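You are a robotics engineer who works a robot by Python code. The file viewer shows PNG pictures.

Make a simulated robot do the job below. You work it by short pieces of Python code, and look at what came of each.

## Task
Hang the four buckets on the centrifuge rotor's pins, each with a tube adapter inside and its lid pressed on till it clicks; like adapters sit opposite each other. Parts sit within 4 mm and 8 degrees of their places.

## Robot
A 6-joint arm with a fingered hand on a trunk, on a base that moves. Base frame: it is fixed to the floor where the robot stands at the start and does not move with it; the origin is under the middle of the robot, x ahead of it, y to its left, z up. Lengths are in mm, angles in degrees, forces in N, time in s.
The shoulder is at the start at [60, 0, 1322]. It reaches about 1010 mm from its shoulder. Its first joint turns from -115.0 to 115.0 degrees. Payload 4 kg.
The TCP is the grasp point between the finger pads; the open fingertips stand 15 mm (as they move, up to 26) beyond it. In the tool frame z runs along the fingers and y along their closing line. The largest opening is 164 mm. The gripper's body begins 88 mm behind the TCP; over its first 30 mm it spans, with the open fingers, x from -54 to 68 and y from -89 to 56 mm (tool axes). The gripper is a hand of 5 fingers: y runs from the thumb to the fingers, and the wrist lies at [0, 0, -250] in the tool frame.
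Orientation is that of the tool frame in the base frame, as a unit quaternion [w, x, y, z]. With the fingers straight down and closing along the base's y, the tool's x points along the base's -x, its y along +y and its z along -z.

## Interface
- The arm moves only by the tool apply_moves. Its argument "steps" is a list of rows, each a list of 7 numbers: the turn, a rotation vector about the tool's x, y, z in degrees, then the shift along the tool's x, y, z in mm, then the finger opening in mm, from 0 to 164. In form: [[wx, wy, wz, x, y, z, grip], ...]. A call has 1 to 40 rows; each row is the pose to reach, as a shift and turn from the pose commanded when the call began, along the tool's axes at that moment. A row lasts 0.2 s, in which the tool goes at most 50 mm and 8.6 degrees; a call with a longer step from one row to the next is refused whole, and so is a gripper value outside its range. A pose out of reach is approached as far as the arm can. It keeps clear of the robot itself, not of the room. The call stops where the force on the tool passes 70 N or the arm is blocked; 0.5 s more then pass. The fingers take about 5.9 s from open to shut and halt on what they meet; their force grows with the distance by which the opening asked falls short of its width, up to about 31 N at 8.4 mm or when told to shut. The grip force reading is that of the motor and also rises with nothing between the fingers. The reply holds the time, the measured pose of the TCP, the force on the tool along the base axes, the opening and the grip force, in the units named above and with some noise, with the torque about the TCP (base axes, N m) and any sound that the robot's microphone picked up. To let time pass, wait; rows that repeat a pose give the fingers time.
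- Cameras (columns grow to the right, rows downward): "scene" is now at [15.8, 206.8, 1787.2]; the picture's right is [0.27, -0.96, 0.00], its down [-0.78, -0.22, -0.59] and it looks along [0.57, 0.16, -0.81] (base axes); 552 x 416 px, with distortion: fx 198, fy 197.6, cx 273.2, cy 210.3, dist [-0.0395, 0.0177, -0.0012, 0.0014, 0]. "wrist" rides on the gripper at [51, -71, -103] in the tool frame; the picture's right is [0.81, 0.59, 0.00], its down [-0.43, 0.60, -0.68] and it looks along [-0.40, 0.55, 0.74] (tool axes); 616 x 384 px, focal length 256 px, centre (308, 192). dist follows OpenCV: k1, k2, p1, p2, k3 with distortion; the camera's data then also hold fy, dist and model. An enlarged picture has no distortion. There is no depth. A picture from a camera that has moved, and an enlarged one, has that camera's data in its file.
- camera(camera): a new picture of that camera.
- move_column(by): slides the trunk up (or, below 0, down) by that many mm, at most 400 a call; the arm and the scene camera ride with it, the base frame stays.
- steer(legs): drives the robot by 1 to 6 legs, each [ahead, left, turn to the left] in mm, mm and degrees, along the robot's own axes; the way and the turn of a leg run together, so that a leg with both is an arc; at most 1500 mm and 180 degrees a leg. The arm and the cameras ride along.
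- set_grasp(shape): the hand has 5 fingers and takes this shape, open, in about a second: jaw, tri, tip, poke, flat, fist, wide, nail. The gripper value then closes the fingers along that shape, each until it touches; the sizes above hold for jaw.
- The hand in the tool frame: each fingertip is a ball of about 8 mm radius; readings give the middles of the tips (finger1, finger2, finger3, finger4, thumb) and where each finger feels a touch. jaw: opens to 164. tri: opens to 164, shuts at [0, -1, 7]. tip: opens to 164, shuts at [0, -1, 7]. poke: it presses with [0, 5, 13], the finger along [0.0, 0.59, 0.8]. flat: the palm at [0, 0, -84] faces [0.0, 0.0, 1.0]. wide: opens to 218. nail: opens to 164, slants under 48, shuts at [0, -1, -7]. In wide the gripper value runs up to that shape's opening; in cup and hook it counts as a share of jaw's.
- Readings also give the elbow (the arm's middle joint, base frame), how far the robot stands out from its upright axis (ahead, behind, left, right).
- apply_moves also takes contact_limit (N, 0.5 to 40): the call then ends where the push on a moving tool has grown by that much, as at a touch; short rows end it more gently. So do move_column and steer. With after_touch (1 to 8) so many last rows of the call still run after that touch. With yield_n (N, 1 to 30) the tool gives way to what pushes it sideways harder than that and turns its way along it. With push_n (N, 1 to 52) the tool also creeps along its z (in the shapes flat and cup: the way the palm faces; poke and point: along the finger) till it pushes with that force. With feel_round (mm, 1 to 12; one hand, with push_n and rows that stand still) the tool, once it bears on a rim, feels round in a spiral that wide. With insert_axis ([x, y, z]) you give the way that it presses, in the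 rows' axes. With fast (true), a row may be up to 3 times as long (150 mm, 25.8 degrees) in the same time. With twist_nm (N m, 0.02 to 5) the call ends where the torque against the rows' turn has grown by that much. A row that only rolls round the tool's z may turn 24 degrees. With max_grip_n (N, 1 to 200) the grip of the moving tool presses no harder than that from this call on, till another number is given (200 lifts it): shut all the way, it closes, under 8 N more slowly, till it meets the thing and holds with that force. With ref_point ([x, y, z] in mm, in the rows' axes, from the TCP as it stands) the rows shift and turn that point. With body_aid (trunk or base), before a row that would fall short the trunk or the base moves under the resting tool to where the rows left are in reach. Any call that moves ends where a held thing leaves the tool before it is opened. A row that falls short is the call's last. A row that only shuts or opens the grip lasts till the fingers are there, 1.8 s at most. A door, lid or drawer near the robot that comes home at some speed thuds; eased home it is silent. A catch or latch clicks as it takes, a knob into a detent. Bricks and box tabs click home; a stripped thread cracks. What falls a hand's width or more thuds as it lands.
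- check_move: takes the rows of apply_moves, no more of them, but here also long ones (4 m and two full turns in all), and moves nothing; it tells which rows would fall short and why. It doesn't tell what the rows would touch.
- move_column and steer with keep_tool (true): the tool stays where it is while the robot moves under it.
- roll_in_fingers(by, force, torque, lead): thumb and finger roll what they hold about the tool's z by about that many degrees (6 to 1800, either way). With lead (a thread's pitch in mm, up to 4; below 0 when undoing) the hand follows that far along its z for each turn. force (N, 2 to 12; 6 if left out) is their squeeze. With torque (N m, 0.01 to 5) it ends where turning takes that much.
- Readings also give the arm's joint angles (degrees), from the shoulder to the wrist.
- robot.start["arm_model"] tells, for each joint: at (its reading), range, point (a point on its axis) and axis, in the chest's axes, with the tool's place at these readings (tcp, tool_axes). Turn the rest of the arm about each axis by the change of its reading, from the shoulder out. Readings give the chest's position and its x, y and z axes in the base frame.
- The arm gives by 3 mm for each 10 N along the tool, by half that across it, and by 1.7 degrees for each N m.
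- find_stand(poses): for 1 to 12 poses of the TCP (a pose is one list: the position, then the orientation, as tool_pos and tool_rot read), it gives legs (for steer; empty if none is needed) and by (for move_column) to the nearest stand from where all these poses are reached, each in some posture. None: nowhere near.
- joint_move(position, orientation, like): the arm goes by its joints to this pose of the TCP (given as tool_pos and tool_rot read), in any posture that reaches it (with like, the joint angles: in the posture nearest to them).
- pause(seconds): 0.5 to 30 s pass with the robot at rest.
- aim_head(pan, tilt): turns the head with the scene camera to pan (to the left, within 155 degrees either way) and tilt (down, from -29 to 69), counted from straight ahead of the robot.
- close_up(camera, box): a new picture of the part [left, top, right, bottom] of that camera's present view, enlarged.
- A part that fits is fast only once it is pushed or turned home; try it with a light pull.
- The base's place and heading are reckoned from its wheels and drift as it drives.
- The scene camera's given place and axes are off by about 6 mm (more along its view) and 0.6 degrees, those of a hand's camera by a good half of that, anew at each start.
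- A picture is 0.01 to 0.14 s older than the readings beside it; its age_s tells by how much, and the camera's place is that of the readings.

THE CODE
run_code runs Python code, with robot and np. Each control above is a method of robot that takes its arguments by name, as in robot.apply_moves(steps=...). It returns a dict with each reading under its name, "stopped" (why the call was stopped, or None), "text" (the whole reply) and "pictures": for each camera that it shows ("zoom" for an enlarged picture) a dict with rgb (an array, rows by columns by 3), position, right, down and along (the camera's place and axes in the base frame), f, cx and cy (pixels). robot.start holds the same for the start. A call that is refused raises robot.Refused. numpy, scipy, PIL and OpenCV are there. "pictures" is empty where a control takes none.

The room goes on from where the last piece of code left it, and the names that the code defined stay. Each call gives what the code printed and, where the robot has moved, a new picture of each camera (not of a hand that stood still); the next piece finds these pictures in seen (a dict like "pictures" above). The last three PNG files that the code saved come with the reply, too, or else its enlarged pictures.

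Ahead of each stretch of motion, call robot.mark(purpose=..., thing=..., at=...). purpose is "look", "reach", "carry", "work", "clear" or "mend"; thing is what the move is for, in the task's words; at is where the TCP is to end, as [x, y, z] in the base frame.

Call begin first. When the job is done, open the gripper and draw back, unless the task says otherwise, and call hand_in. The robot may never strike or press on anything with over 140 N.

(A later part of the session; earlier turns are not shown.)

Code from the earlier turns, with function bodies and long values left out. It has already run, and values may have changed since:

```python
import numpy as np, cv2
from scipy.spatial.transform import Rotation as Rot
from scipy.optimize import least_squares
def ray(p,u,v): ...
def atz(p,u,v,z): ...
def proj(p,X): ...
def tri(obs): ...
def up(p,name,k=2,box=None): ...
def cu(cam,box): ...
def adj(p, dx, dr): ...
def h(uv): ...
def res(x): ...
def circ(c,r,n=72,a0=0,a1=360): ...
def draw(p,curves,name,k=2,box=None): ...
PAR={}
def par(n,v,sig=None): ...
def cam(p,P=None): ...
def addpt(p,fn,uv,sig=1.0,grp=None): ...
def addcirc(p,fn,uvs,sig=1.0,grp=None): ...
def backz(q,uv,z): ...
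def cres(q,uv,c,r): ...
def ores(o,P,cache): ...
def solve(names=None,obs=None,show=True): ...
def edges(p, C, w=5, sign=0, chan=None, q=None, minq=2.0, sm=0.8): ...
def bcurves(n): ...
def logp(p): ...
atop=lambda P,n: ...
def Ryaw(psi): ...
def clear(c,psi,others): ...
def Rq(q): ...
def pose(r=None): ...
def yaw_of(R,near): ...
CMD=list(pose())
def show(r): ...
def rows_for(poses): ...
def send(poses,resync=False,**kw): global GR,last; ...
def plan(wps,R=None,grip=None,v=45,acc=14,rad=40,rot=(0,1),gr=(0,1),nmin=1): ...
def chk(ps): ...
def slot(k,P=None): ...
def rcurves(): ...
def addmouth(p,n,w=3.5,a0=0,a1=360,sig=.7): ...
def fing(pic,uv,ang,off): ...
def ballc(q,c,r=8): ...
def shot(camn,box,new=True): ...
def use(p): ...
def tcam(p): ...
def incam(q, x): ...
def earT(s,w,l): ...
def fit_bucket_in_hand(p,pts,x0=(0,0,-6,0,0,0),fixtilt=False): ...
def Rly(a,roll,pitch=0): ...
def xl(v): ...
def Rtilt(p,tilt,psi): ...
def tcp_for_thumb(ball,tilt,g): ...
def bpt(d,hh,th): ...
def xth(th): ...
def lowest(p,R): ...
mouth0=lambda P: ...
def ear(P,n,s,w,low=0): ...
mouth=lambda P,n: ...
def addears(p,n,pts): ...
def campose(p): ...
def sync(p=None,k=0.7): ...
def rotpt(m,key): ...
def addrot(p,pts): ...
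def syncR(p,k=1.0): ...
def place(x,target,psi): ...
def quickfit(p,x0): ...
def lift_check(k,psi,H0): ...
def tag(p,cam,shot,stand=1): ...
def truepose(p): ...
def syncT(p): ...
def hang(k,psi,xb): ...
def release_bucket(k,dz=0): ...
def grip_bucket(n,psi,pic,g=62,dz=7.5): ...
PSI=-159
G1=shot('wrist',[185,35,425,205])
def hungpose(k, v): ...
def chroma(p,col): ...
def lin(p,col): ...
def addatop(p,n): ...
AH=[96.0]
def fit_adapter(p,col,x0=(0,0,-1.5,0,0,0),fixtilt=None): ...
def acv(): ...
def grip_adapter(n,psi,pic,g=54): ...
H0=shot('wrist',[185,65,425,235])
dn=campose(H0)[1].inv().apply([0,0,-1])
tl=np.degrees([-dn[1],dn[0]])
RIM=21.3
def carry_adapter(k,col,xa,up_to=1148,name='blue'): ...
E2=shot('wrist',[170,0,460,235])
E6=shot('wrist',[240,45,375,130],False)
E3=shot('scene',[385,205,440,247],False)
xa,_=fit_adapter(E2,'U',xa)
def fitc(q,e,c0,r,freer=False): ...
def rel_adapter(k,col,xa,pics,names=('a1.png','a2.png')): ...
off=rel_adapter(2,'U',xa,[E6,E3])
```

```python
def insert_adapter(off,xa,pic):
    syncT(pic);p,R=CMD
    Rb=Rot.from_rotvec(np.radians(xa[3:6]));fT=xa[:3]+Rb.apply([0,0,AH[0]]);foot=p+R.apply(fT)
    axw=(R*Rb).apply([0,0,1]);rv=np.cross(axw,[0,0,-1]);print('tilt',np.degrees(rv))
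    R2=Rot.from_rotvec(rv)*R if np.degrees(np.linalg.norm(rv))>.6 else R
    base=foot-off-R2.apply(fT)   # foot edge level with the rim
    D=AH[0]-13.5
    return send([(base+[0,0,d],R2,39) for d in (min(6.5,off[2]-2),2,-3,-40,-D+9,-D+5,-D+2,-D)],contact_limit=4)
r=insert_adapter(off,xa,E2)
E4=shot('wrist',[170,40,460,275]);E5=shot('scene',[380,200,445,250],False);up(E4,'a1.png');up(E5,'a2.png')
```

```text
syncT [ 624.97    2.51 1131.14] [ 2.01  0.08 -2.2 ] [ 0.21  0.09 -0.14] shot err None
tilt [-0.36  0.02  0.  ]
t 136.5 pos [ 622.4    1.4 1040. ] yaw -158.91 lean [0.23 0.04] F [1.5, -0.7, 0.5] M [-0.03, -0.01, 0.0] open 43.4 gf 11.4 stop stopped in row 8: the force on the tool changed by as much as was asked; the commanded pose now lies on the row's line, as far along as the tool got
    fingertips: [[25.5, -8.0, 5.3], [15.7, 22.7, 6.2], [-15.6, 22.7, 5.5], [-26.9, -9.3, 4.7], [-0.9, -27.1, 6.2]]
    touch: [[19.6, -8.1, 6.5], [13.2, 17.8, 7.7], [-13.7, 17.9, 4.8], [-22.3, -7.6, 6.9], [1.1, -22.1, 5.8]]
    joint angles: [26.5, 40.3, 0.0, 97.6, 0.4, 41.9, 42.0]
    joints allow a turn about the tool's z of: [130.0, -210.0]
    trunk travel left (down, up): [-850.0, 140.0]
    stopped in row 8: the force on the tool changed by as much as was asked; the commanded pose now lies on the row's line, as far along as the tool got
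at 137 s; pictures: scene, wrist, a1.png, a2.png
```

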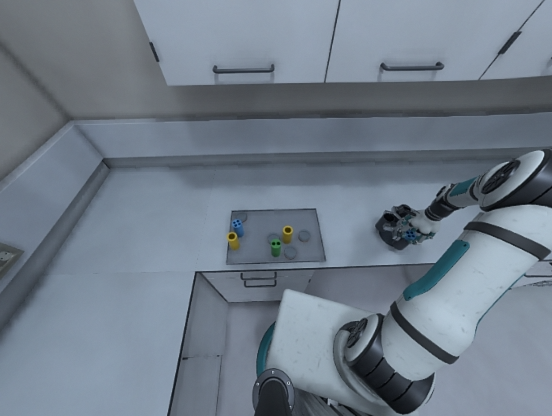

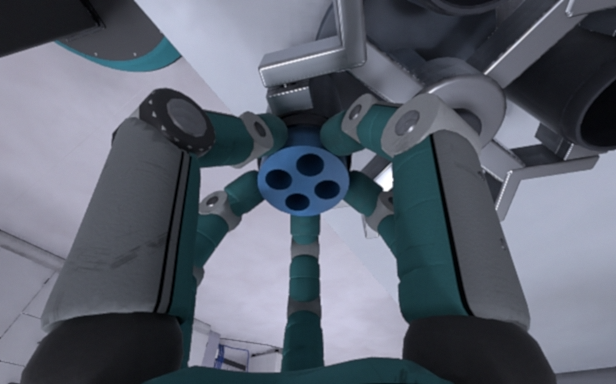

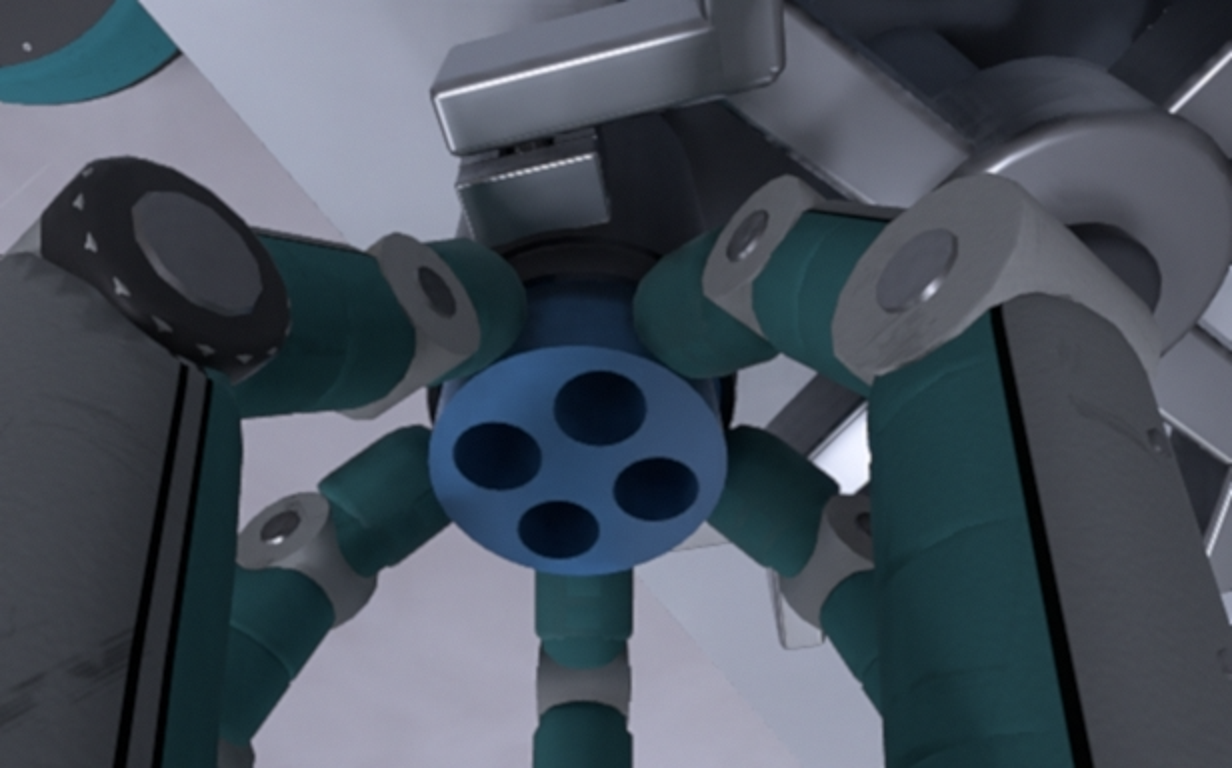

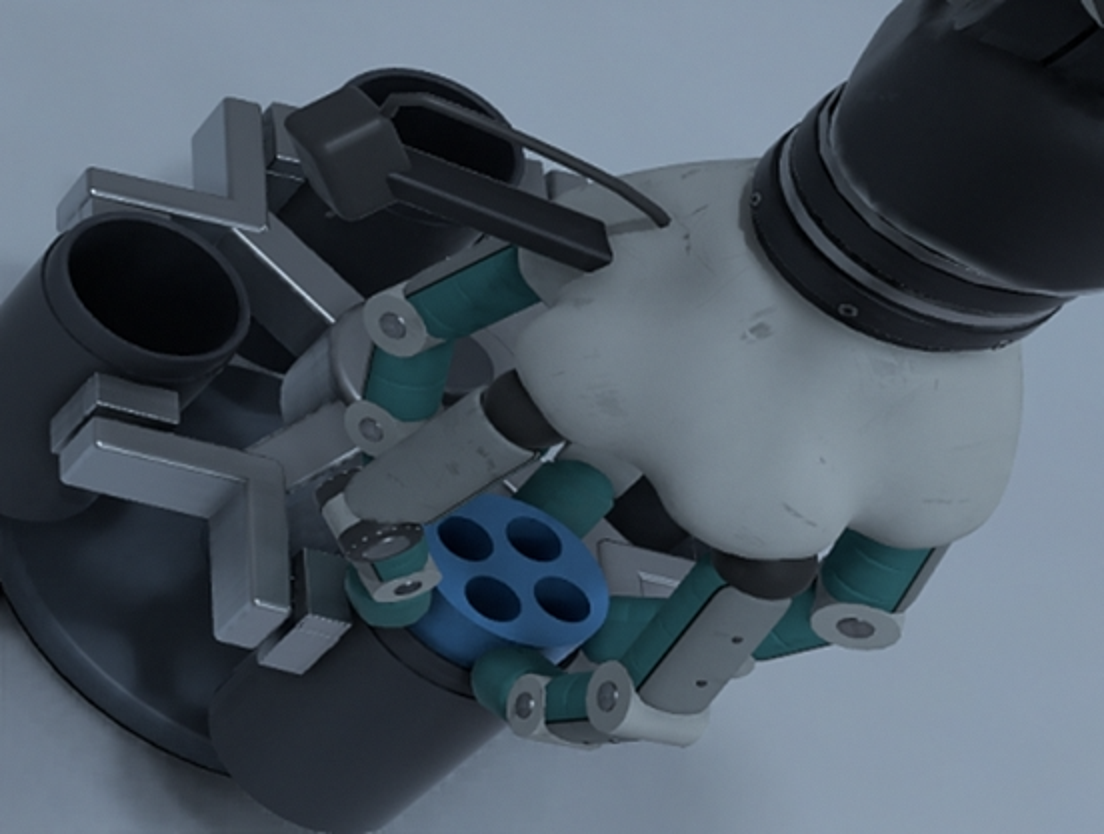

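```python
def release_adapter(name):
    p,R=CMD
    robot.mark(purpose='clear',thing=name+' tube adapter',at=[p[0],p[1],p[2]+30])
    return send([(p+[0,0,.1],R,47),(p+[0,0,.3],R,52),(p+[0,0,1],R,56),(p+[0,0,7],R,60),(p+[0,0,18],R,60),(p+[0,0,30],R,60)])
def reach_adapter(n,name,pic):
    a=PAR[n];syncR(pic,.6)
    robot.mark(purpose='reach',thing=name+' tube adapter',at=[a[0],a[1],1001])
    c=CMD[0];d=np.array([a[0]-c[0],a[1]-c[1]]);d/=np.linalg.norm(d)
    ps=plan([[*(c[:2]+90*d),1085],[*(a[:2]-70*d),1066],[a[0],a[1],1034]],Ryaw(PSI),60,v=48,acc=12,rad=70)
    send(ps);G=shot('wrist',[185,35,425,205]);addatop(G,n);print(PAR[G['shot']])
    draw(cam(G),[circ(*atop(PAR,n),36),circ([*PAR[n],907],22.5,36)],'a2.png');return G
r=release_adapter('blue')
KA=shot('wrist',[170,20,460,255]);draw(cam(KA),rcurves()+[circ(slot(2)+[0,0,RIM+12],22.5,36)],'a1.png')
G1=reach_adapter('Y2','yellow',KA)
G2=shot('scene',[372,198,437,250],False);draw(cam(G2),rcurves()+[circ(slot(2)+[0,0,RIM+12],22.5,36)],'a3.png')
```

```text
t 139.8 pos [ 621.5    2.5 1069.1] yaw -158.91 lean [0.23 0.04] F [-0.4, 1.0, -0.1] M [0.0, 0.01, -0.01] open 60.7 gf 0.0 stop None
    fingertips: [[35.9, -12.3, 5.6], [22.0, 30.8, 5.0], [-22.9, 31.8, 6.8], [-36.1, -12.1, 7.3], [-0.2, -38.2, 6.1]]
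    joint angles: [26.5, 37.1, 0.0, 97.9, 0.3, 44.9, 42.1]
    joints allow a turn about the tool's z of: [130.0, -210.0]
    trunk travel left (down, up): [-850.0, 140.0]
sync [-0.05  1.47  0.17] [ 0.1  -0.05 -0.03]
t 144.2 pos [ 533.7  513.  1035.6] yaw -159.02 lean [0. 0.] F [-0.9, 0.5, -0.9] M [0.0, 0.01, 0.0] open 60.8 gf 0.0 stop None
    fingertips: [[35.9, -12.3, 5.6], [22.0, 30.8, 5.0], [-22.9, 31.8, 6.8], [-36.1, -12.1, 7.3], [-0.2, -38.2, 6.1]]
    joint angles: [-32.4, 32.8, 0.0, 112.6, 0.4, 34.4, 101.0]
    joints allow a turn about the tool's z of: [70.0, -270.0]
    trunk travel left (down, up): [-850.0, 140.0]
Y2 [531.07 513.39] +- [0.1  0.09]
[-0.59  0.   -0.06  0.   -0.07 -0.01]
at 145 s; pictures: scene, wrist, a1.png, a2.png, a3.png
```

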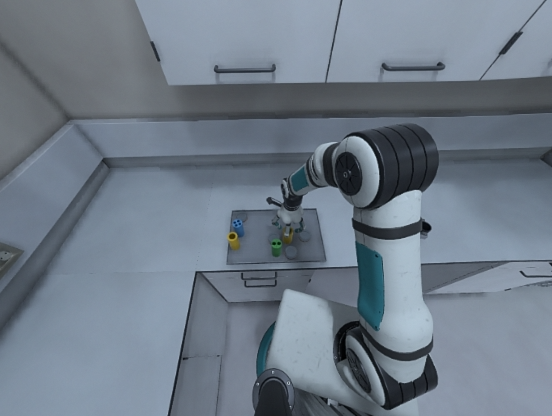

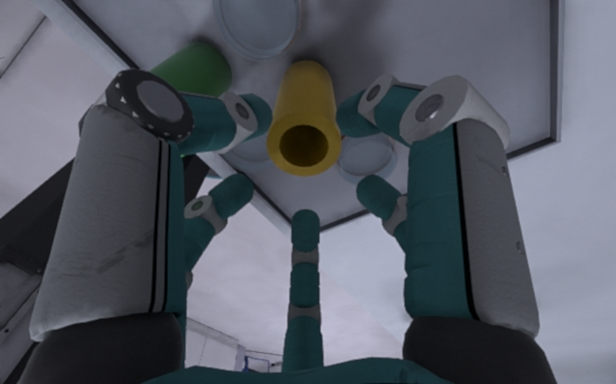

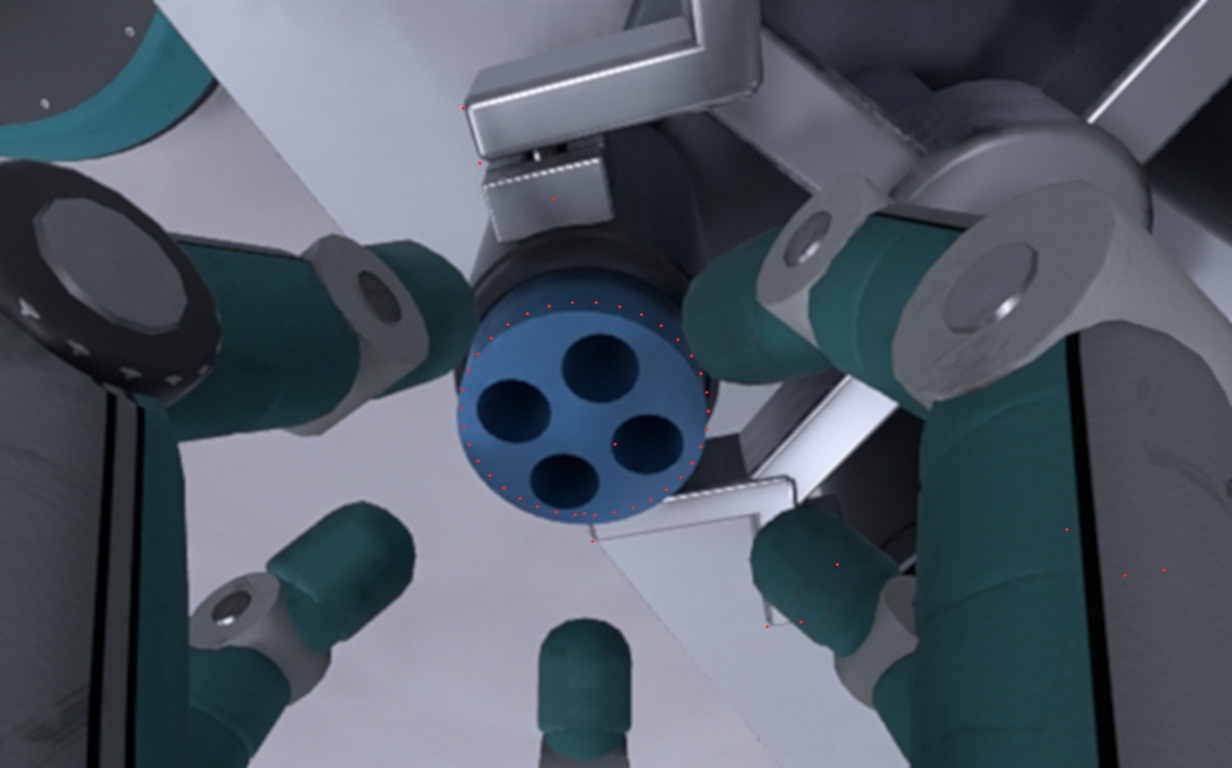

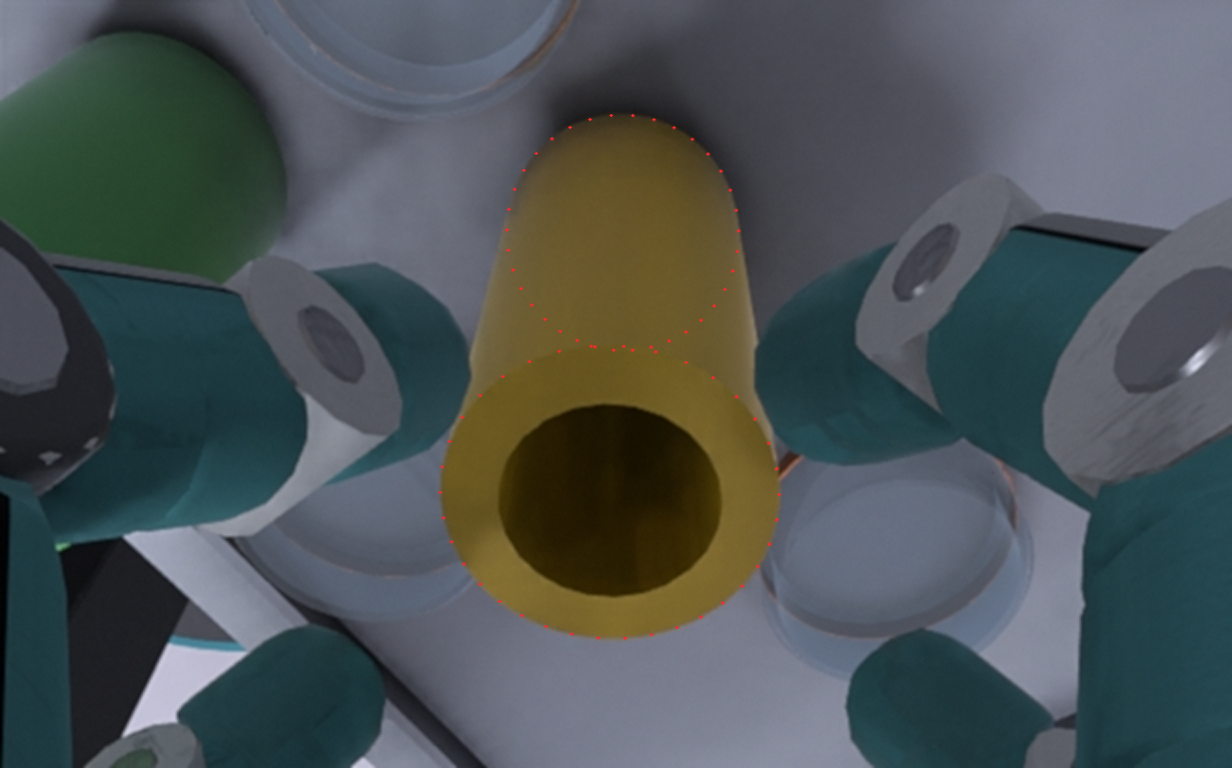

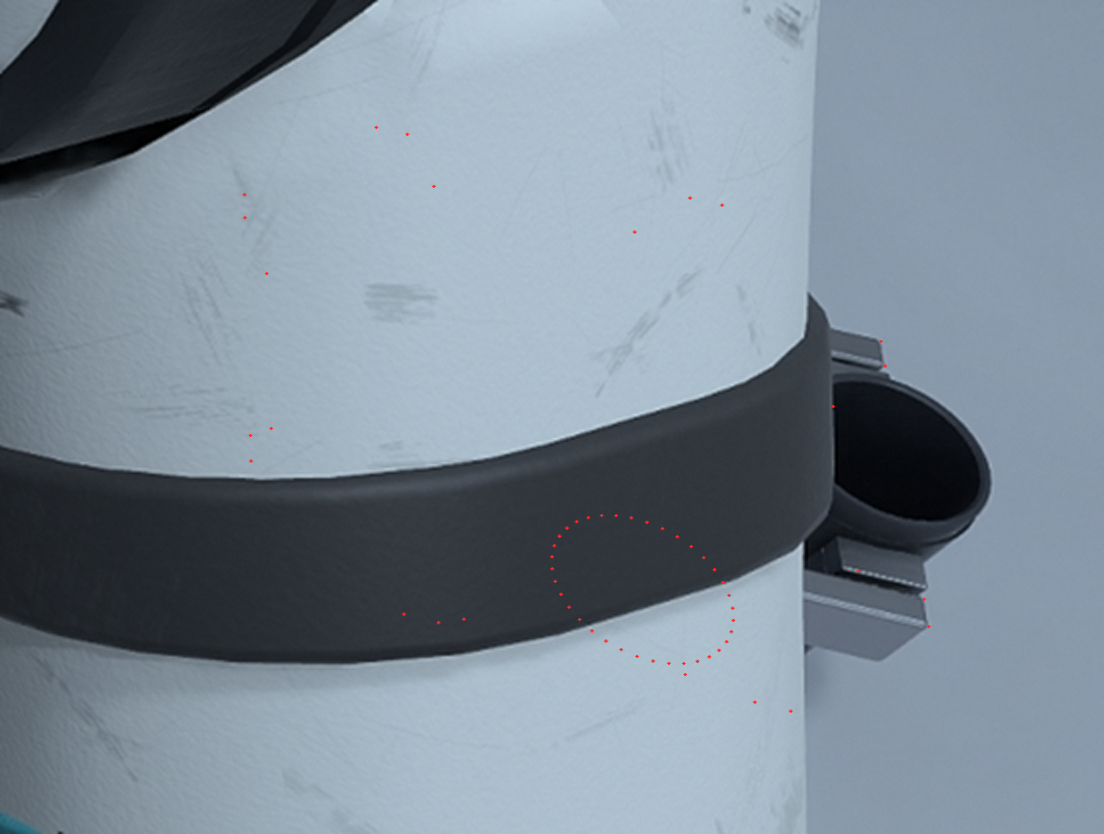

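```python
def sbox(k,dz=35,w=52):
    P=dict(seen['scene']);X=slot(k)+[0,0,dz]-P['position'];Xc=np.array([[X@P['right'],X@P['down'],X@P['along']]])
    K=np.array([[P['f'],0,P['cx']],[0,P['fy'],P['cy']],[0,0,1]]);u,v=cv2.projectPoints(Xc,np.zeros(3),np.zeros(3),K,np.array(P['dist']))[0][0,0]
    return [round(u-w/2),round(v-w*.38),round(u+w/2),round(v+w*.38)]
def pick_and_hover(n,k,name,G,up_to):
    r=grip_adapter(n,PSI,G)
    H=shot('wrist',[185,65,425,235]);xa,_=fit_adapter(H,n[0])
    assert r['grip_force']>7 and np.linalg.norm(xa[:2])<2.5 and xa[2]<0.5 and np.linalg.norm(xa[3:5])<3
    r=carry_adapter(k,n[0],xa,up_to,name)
    E2=shot('wrist',[185,65,425,235]);E6=shot('wrist',[240,45,375,130],False);E3=shot('scene',sbox(k),False)
    xa,_=fit_adapter(E2,n[0],xa)
    return E2,xa,rel_adapter(k,n[0],xa,[E6,E3])
E2,xa,off=pick_and_hover('Y2',3,'yellow',G1,1065);print(off)
```

```text
syncT [ 532.01  513.89 1035.68] [0.96 0.5  1.68] [ 0.1  -0.03  0.08] shot err [-0.59  0.   -0.06  0.   -0.07 -0.01]
t 150.4 pos [ 530.3  513.3 1001.6] yaw -158.91 lean [-0.13  0.09] F [0.0, -0.1, 0.5] M [0.01, 0.03, -0.02] open 41.9 gf 10.8 stop None
    fingertips: [[27.2, -7.6, 6.9], [17.0, 23.4, 6.1], [-15.4, 21.5, 5.9], [-24.5, -8.0, 5.5], [0.1, -28.1, 6.9]]
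    touch: [[21.6, -6.7, 6.3], [13.2, 18.8, 6.1], [-11.8, 17.8, 6.1], [-20.1, -5.8, 6.3], [1.1, -22.0, 6.3]]
    joint angles: [-32.5, 37.0, 0.0, 112.3, 0.4, 30.5, 101.0]
    joints allow a turn about the tool's z of: [70.0, -270.0]
    trunk travel left (down, up): [-850.0, 140.0]
adapter in hand [ 1.76 -0.11 -2.39 -0.24 -0.45 95.5 ] rms 0.31 39 12 24
22
t 156.1 pos [ 696.7  -79.4 1131.5] yaw -158.91 lean [-0.04  0.23] F [1.1, 0.1, -1.2] M [0.01, -0.01, 0.0] open 42.5 gf 10.9 stop None
    fingertips: [[27.2, -7.6, 6.9], [15.5, 22.8, 6.1], [-15.4, 21.5, 5.9], [-24.6, -9.0, 5.6], [0.1, -28.1, 6.9]]
    touch: [[22.1, -7.1, 6.5], [12.9, 17.9, 6.1], [-11.7, 18.4, 5.0], [-20.7, -6.6, 6.3], [0.9, -21.8, 6.5]]
    joint angles: [29.8, 47.1, 0.0, 70.1, 0.2, 62.9, 39.0]
    joints allow a turn about the tool's z of: [130.0, -210.0]
    trunk travel left (down, up): [-850.0, 140.0]
adapter in hand [ 1.62  0.04 -2.22 -0.07 -0.32 95.5 ] rms 0.32 40 12 24
eW foot [ 698.53  -77.75 1037.99] mouth [ 698.1   -77.38 1026.96] diff [ 0.43 -0.37 11.03] radii 22.53 23.08 res 0.21 0.47 40 38
eS foot [ 699.17  -77.83 1037.99] mouth [ 697.38  -77.66 1026.96] diff [ 1.79 -0.17 11.03] radii 22.42 23.04 res 0.01 0.01 40 40
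offset [0.65 0.2  1.09] resid [ 0.6   0.97 -1.   -1.62  1.36]
[ 0.65  0.2  12.12]
at 157 s; pictures: scene, wrist, a1.png, a2.png
```

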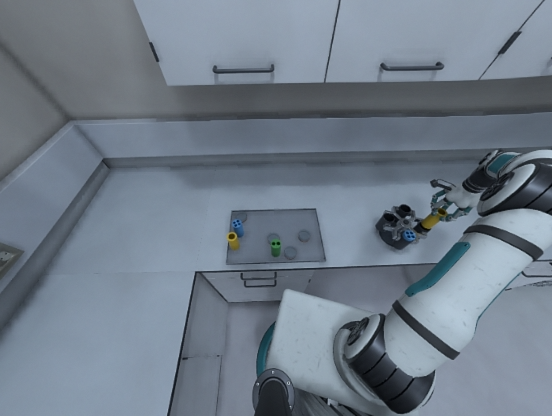

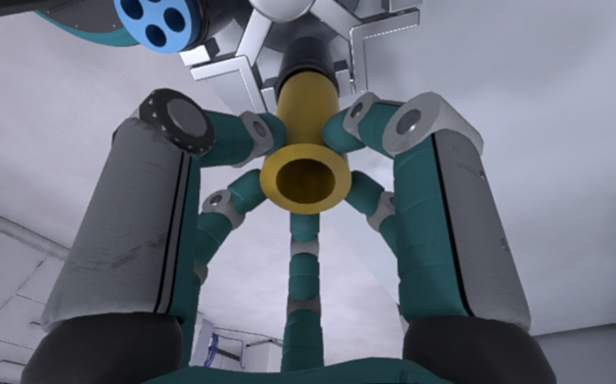

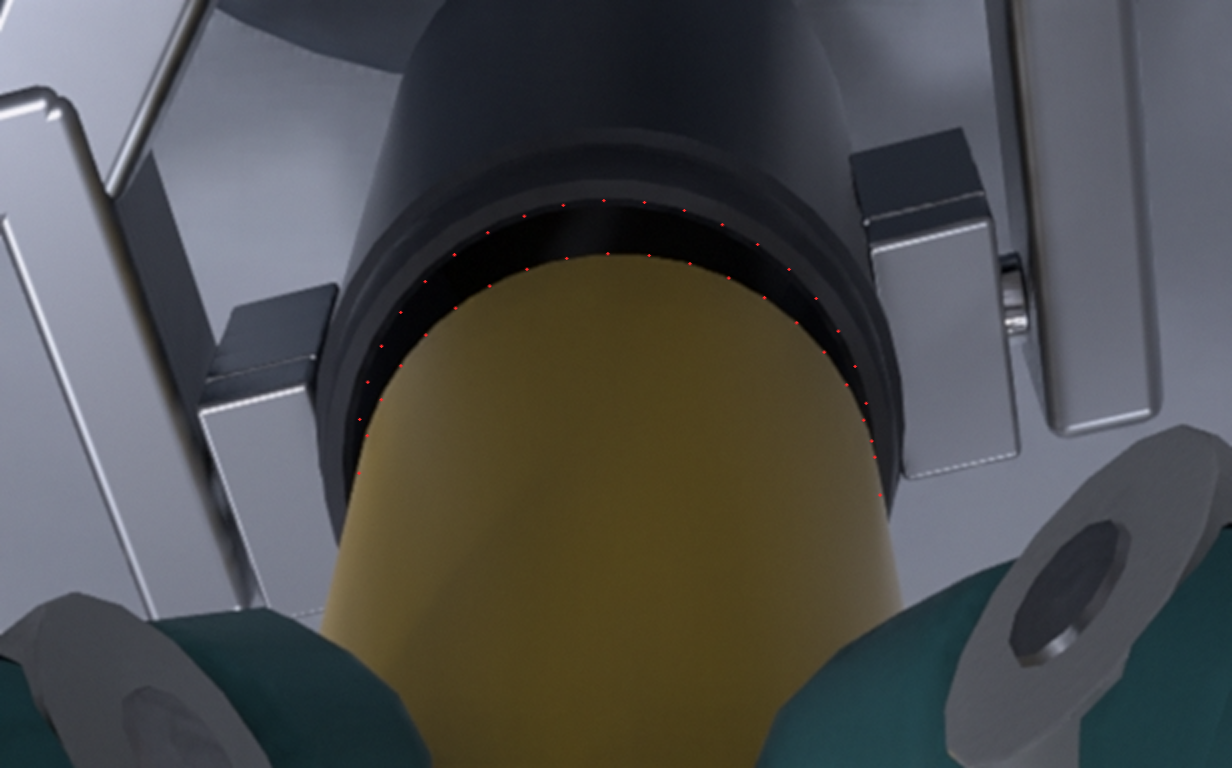

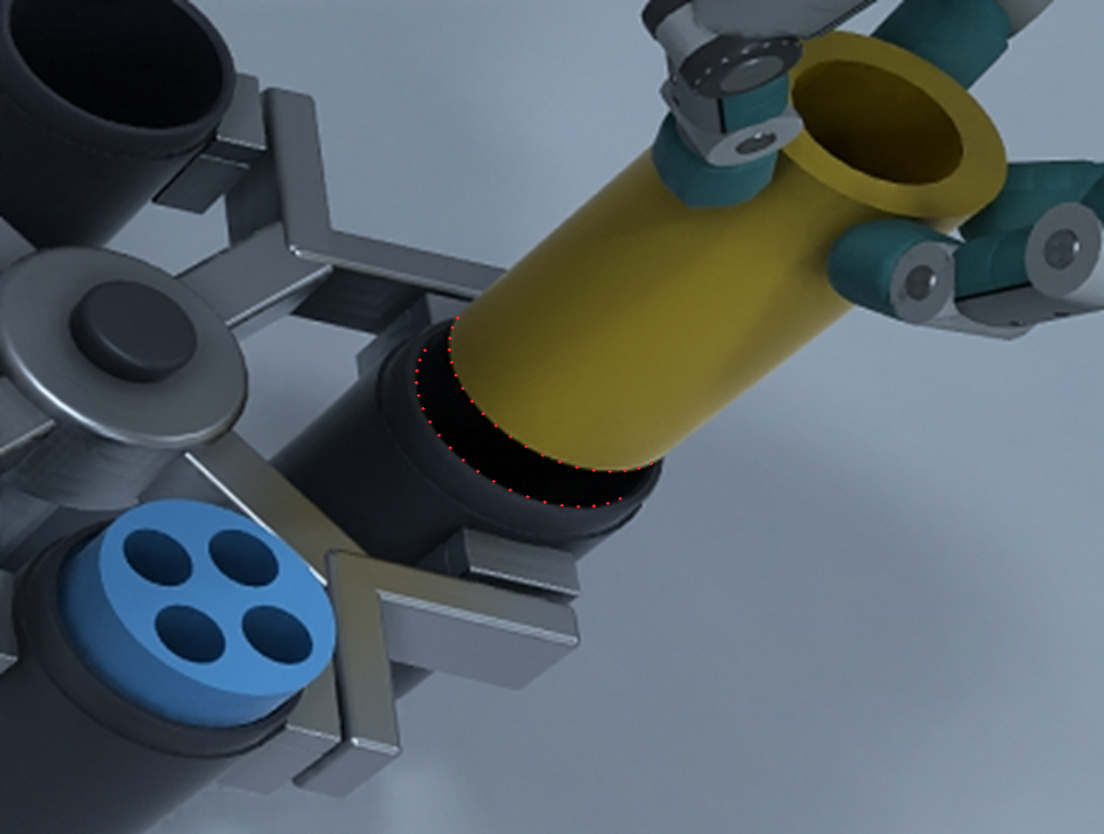

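```python
r=insert_adapter(off,xa,E2)
if r['tool_pos'][2]<1045:
    r=release_adapter('yellow')
    KA=shot('wrist',[170,20,460,255]);draw(cam(KA),rcurves()+[circ(slot(3)+[0,0,RIM+13],22.5,36)],'a1.png')
    G1=reach_adapter('Y1','yellow',KA)
    G2=shot('scene',[372,198,437,250],False);draw(cam(G2),rcurves()+[circ(slot(k)+[0,0,RIM+13],22.5,36) for k in (2,3)],'a3.png')
```

```text
syncT [ 697.48  -78.15 1131.29] [-0.66  0.25 -2.28] [ 0.18 -0.01 -0.16] shot err None
tilt [ 0.02 -0.34  0.  ]
t 164.6 pos [ 697.5  -79.  1040.7] yaw -158.91 lean [-0.04  0.23] F [0.2, 0.1, 0.7] M [-0.03, -0.01, 0.02] open 42.5 gf 10.6 stop stopped in row 8: the force on the tool changed by as much as was asked; the commanded pose now lies on the row's line, as far along as the tool got
    fingertips: [[26.9, -9.3, 6.6], [16.0, 22.4, 6.2], [-15.4, 21.5, 5.9], [-25.1, -8.0, 4.4], [0.2, -27.0, 5.3]]
    touch: [[22.2, -7.9, 6.4], [13.5, 17.8, 5.9], [-12.0, 18.3, 6.0], [-20.4, -6.6, 7.2], [1.3, -21.7, 5.8]]
    joint angles: [29.9, 54.6, 0.0, 70.8, 0.2, 54.7, 38.9]
    joints allow a turn about the tool's z of: [130.0, -210.0]
    trunk travel left (down, up): [-850.0, 140.0]
    stopped in row 8: the force on the tool changed by as much as was asked; the commanded pose now lies on the row's line, as far along as the tool got
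t 167.3 pos [ 696.   -79.9 1071.3] yaw -158.91 lean [-0.04  0.23] F [0.1, -0.4, 0.3] M [-0.01, -0.01, -0.05] open 60.2 gf 0.0 stop None
    fingertips: [[35.8, -12.6, 7.1], [22.6, 29.2, 7.1], [-22.6, 30.1, 7.6], [-35.6, -11.8, 7.0], [-0.1, -38.1, 6.7]]
    joint angles: [29.9, 51.9, 0.0, 70.8, 0.2, 57.3, 38.9]
    joints allow a turn about the tool's z of: [130.0, -210.0]
    trunk travel left (down, up): [-850.0, 140.0]
sync [ 0.11 -0.4   0.82] [-0.03 -0.04 -0.02]
t 173.0 pos [ 435.6  746.  1033.1] yaw -159.02 lean [ 0.06 -0.34] F [0.5, -0.4, -0.1] M [-0.02, 0.0, 0.03] open 60.2 gf 0.1 stop None
    fingertips: [[35.8, -12.6, 7.1], [22.6, 29.2, 7.1], [-22.6, 30.1, 7.6], [-35.6, -11.8, 7.0], [-0.1, -38.1, 6.7]]
    joint angles: [-57.6, 44.2, 0.0, 91.6, -0.2, 44.3, 126.7]
    joints allow a turn about the tool's z of: [40.0, -300.0]
    trunk travel left (down, up): [-850.0, 140.0]
Y1 [432.8  745.73] +- [0.11 0.11]
[-0.4   0.15 -0.24 -0.01 -0.05 -0.01]
at 174 s; pictures: scene, wrist, a1.png, a2.png, a3.png
```

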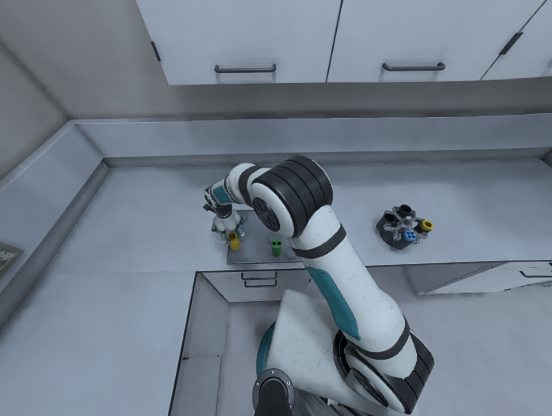

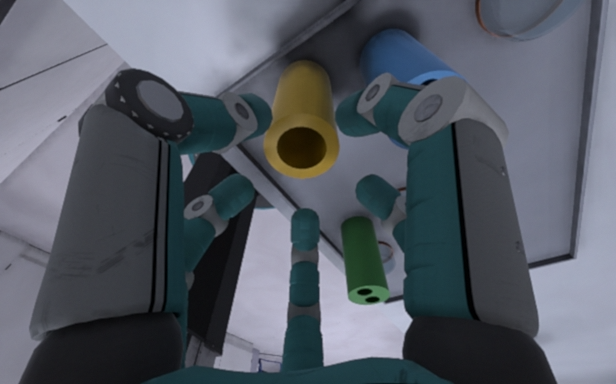

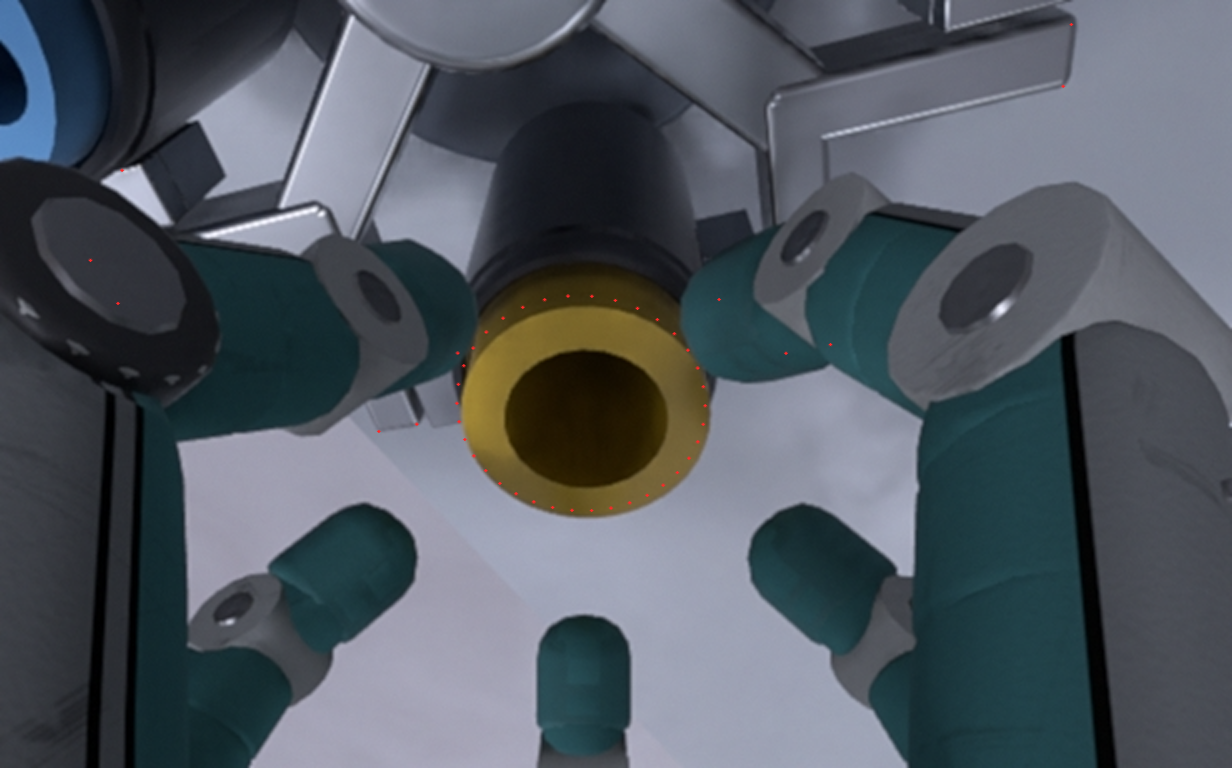

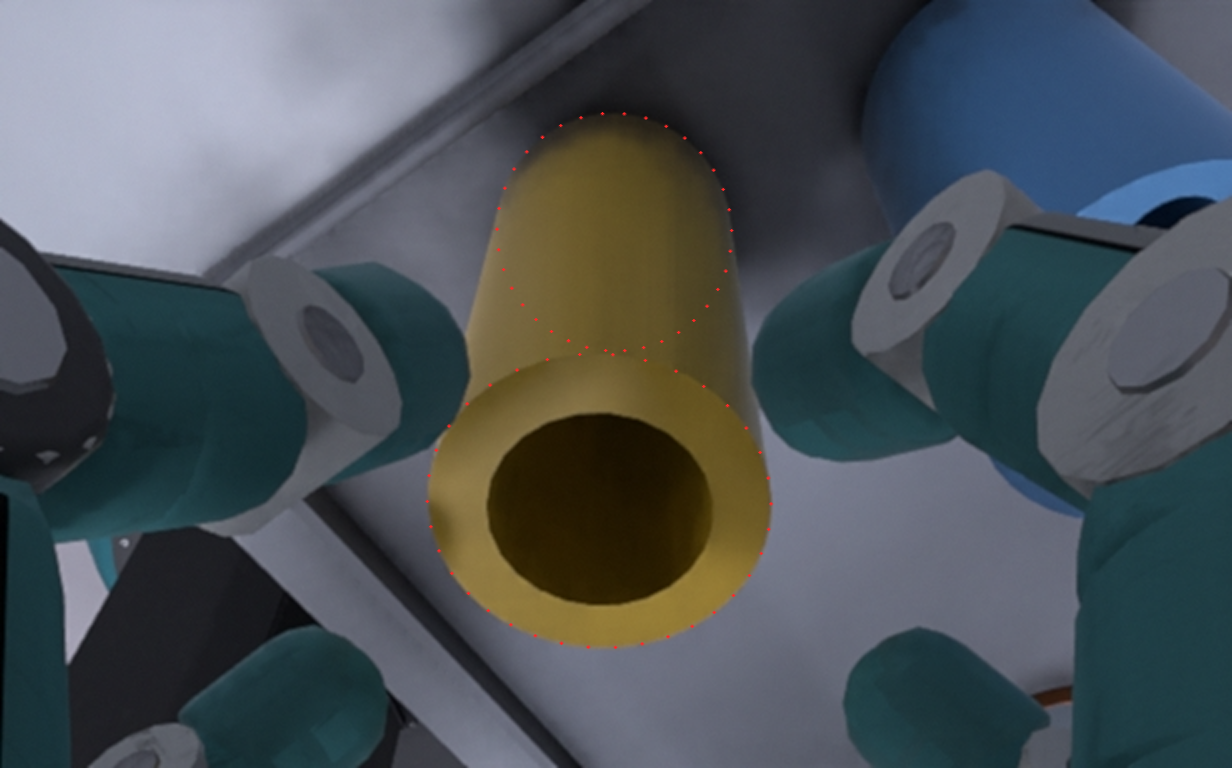

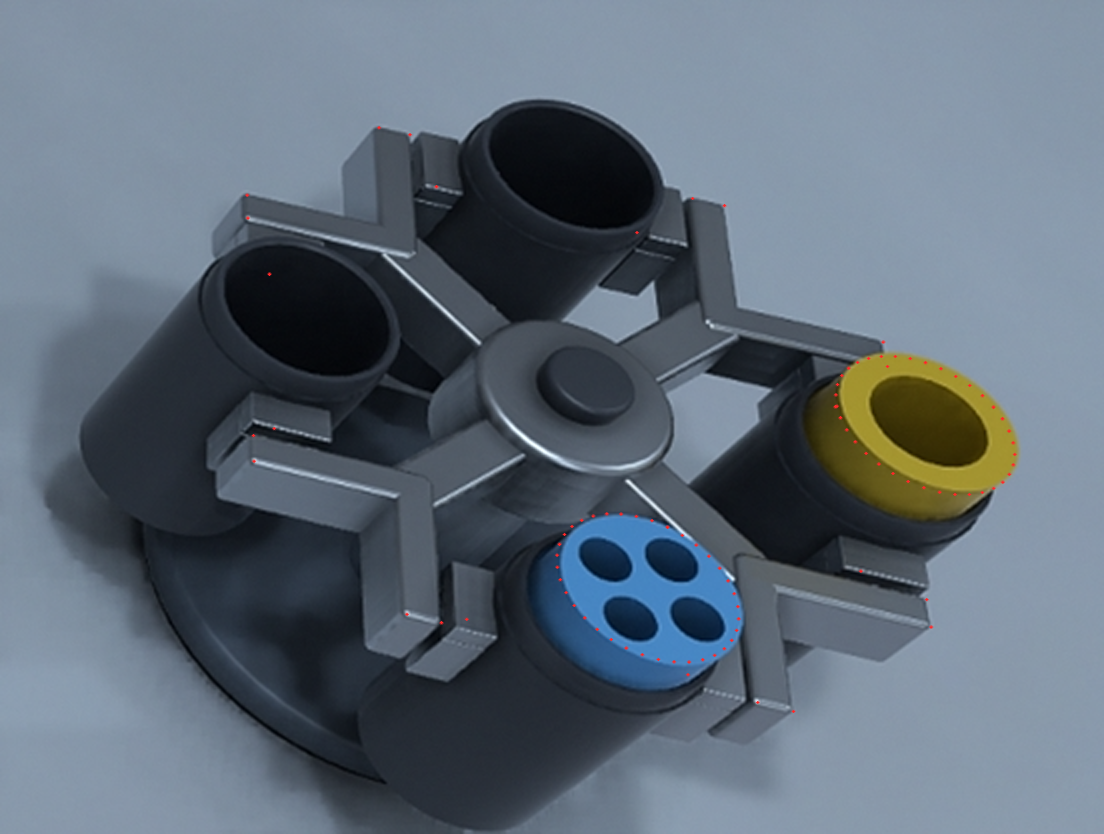

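```python
E2,xa,off=pick_and_hover('Y1',1,'yellow',G1,1128);print(off)
```

```text
syncT [ 434.84  745.83 1033.08] [ 2.05  0.09 -0.92] [-0.36 -0.19 -0.05] shot err [-0.4   0.15 -0.24 -0.01 -0.05 -0.01]
t 179.3 pos [ 432.3  745.6 1000.3] yaw -159.02 lean [-0.25  0.07] F [0.9, -0.2, -0.4] M [0.0, 0.01, 0.02] open 42.5 gf 11.0 stop None
    fingertips: [[26.9, -8.1, 5.1], [15.6, 21.2, 6.1], [-15.6, 21.2, 6.0], [-25.8, -8.4, 5.2], [0.1, -27.7, 6.8]]
    touch: [[22.2, -6.6, 6.0], [12.9, 17.8, 6.3], [-13.7, 17.5, 5.6], [-21.0, -6.2, 5.1], [-0.2, -22.5, 6.2]]
    joint angles: [-57.7, 47.4, 0.0, 91.6, 0.4, 40.9, 126.3]
    joints allow a turn about the tool's z of: [40.0, -300.0]
    trunk travel left (down, up): [-850.0, 140.0]
adapter in hand [ 0.96  0.16 -2.83 -0.17  0.38 95.5 ] rms 0.35 40 10 24
26
t 185.9 pos [ 702.    74.5 1129.8] yaw -159.02 lean [-0.27  0.18] F [0.7, -0.2, -1.2] M [0.0, 0.02, 0.01] open 43.3 gf 10.5 stop None
    fingertips: [[26.9, -8.1, 5.1], [16.0, 22.3, 4.7], [-16.0, 21.5, 5.3], [-26.2, -8.3, 4.4], [0.1, -27.7, 6.8]]
    touch: [[21.3, -6.6, 4.6], [12.9, 18.3, 4.7], [-13.4, 16.8, 5.5], [-20.6, -6.1, 4.6], [0.2, -21.9, 5.6]]
    joint angles: [16.8, 38.2, 0.0, 85.8, 0.1, 56.2, 52.0]
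    joints allow a turn about the tool's z of: [120.0, -220.0]
    trunk travel left (down, up): [-850.0, 140.0]
adapter in hand [ 1.21  0.15 -3.02  0.12  0.28 95.5 ] rms 0.54 40 12 24
eW foot [ 702.86   76.3  1038.3 ] mouth [ 704.23   76.74 1026.96] diff [-1.37 -0.44 11.33] radii 22.5 23.23 res 0.25 0.5 40 40
eS foot [ 701.54   77.64 1038.3 ] mouth [ 704.04   77.6  1026.96] diff [-2.5   0.04 11.33] radii 22.38 23.32 res 0.01 0.23 40 40
offset [-1.52 -0.76 -1.08] resid [-0.19  0.62  0.31 -1.03 -1.35]
[-1.52 -0.76 10.25]
at 187 s; pictures: scene, wrist, a1.png, a2.png
```

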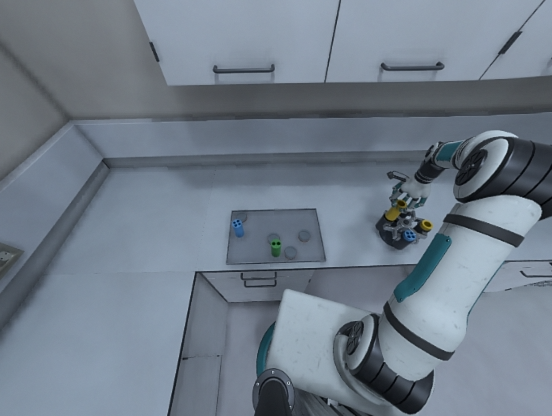

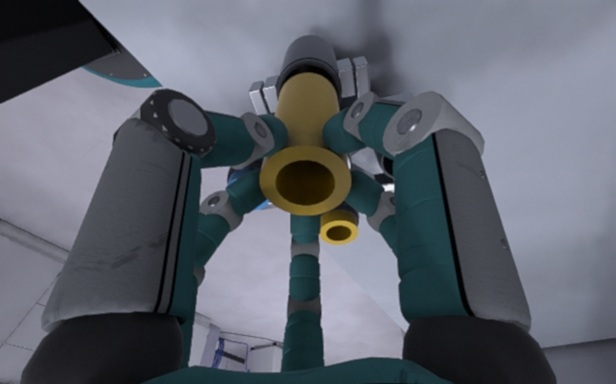

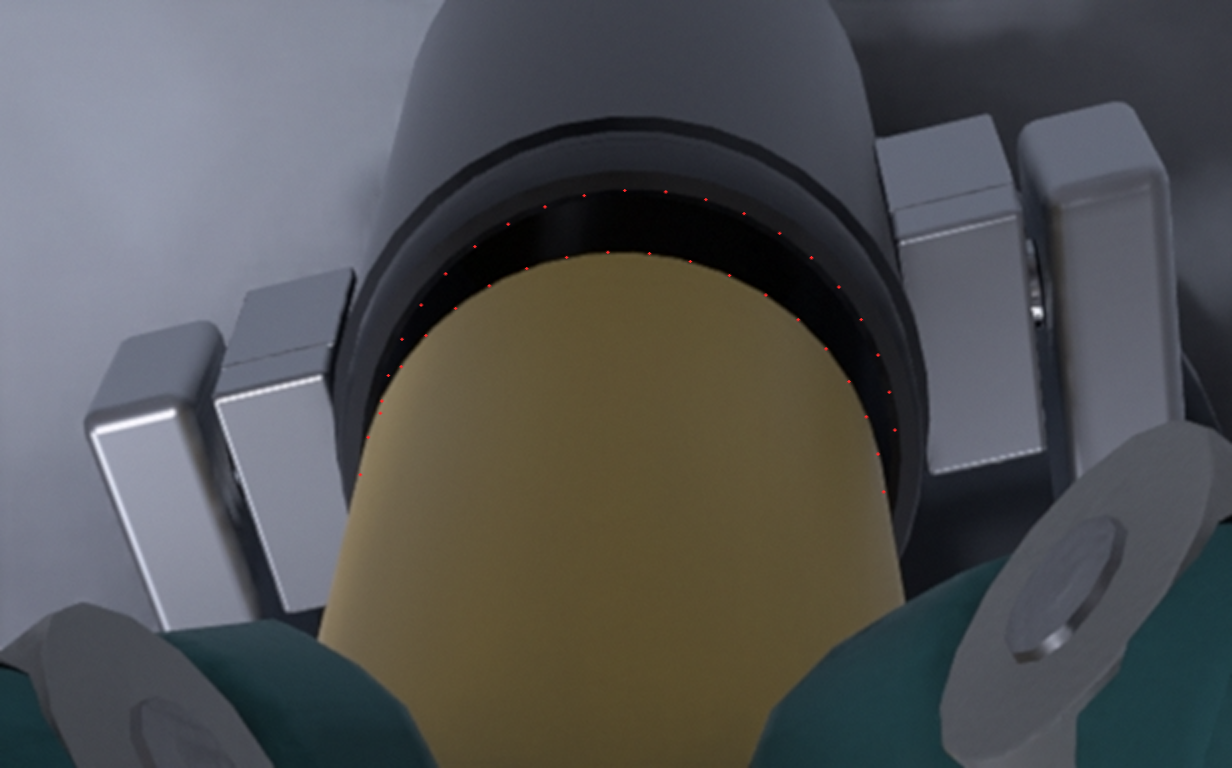

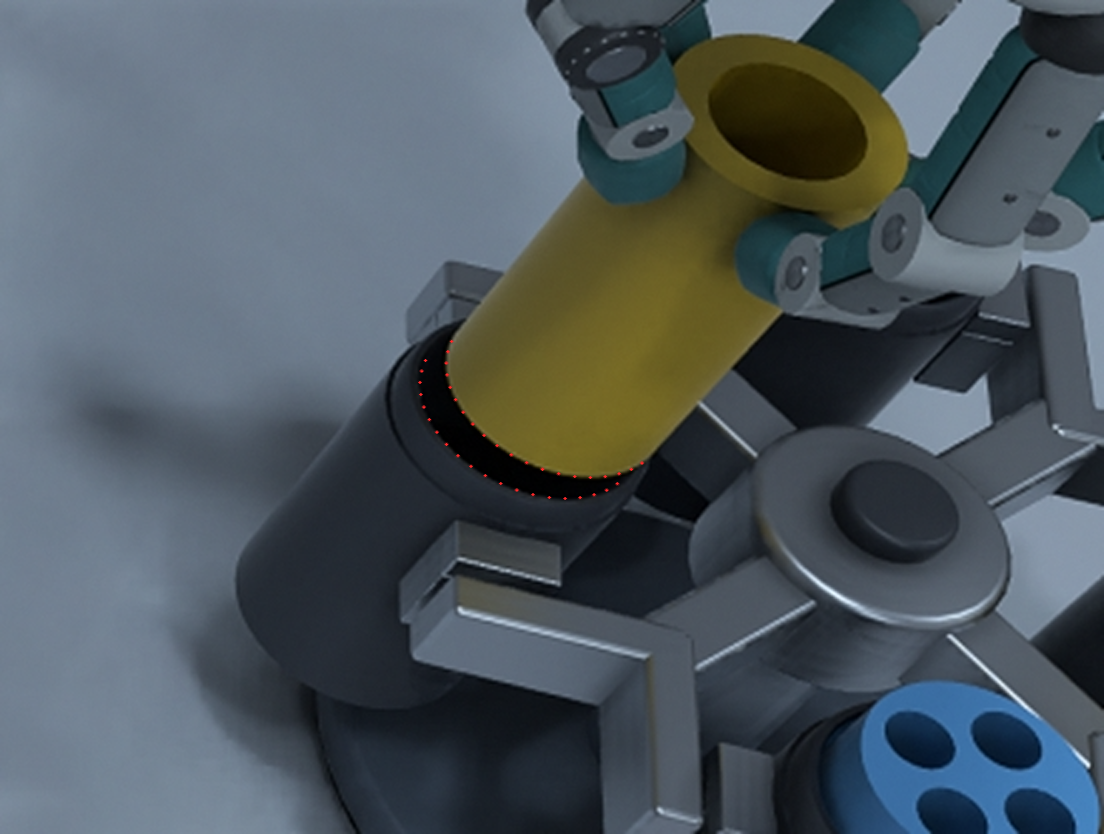

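```python
r=insert_adapter(off,xa,E2)
if r['tool_pos'][2]<1045:
    r=release_adapter('yellow')
    KA=shot('wrist',[170,20,460,255]);draw(cam(KA),rcurves()+[circ(slot(1)+[0,0,RIM+14],22.5,36)],'a1.png')
    G1=reach_adapter('U1','blue',KA)
    G2=shot('scene',[372,198,437,250],False);draw(cam(G2),rcurves()+[circ(slot(k)+[0,0,RIM+14],22.5,36) for k in (1,2,3)],'a3.png')
```

```text
syncT [ 701.57   75.69 1130.78] [-2.22 -1.91 -2.35] [ 0.09 -0.15  0.04] shot err None
tilt [-0.24  0.05  0.  ]
t 194.0 pos [ 703.5   76.8 1040. ] yaw -159.02 lean [0.18 0.27] F [-0.3, 0.0, 1.3] M [-0.05, -0.01, 0.0] open 43.5 gf 10.8 stop stopped in row 8: the force on the tool changed by as much as was asked; the commanded pose now lies on the row's line, as far along as the tool got
    fingertips: [[26.8, -9.2, 6.4], [15.8, 22.0, 5.8], [-16.0, 21.5, 5.3], [-26.2, -8.3, 4.4], [0.1, -27.7, 6.8]]
    touch: [[21.9, -6.8, 6.6], [13.7, 18.1, 6.7], [-13.7, 17.2, 5.4], [-21.0, -7.1, 6.7], [0.6, -22.2, 6.7]]
    joint angles: [16.7, 46.5, 0.0, 86.3, 0.4, 47.1, 51.9]
    joints allow a turn about the tool's z of: [120.0, -220.0]
    trunk travel left (down, up): [-850.0, 140.0]
    stopped in row 8: the force on the tool changed by as much as was asked; the commanded pose now lies on the row's line, as far along as the tool got
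t 196.4 pos [ 702.9   77.  1068.4] yaw -159.02 lean [0.18 0.27] F [0.4, 0.3, 0.1] M [-0.04, -0.01, 0.0] open 60.4 gf 0.0 stop None
    fingertips: [[35.8, -11.2, 5.7], [21.9, 31.0, 6.2], [-22.5, 29.7, 6.2], [-36.0, -10.9, 5.7], [0.4, -38.4, 6.6]]
    joint angles: [16.7, 43.4, 0.0, 86.7, 0.4, 49.7, 51.9]
    joints allow a turn about the tool's z of: [120.0, -220.0]
    trunk travel left (down, up): [-850.0, 140.0]
sync [-0.18  0.45 -1.26] [-0.02 -0.04 -0.06]
t 201.8 pos [ 507.5  750.2 1034.8] yaw -159.02 lean [ 0.04 -0.23] F [-0.3, -0.2, 0.2] M [-0.01, -0.01, 0.03] open 60.4 gf 0.0 stop None
    fingertips: [[35.8, -11.2, 5.7], [21.9, 31.0, 6.2], [-22.5, 29.7, 6.2], [-36.0, -10.9, 5.7], [0.4, -38.4, 6.6]]
    joint angles: [-52.3, 49.9, 0.0, 80.6, -0.1, 49.5, 121.4]
    joints allow a turn about the tool's z of: [50.0, -290.0]
    trunk travel left (down, up): [-850.0, 140.0]
U1 [503.64 749.34] +- [0.12 0.13]
[-1.35  0.65 -0.11 -0.08 -0.13 -0.03]
at 202 s; pictures: scene, wrist, a1.png, a2.png, a3.png
```

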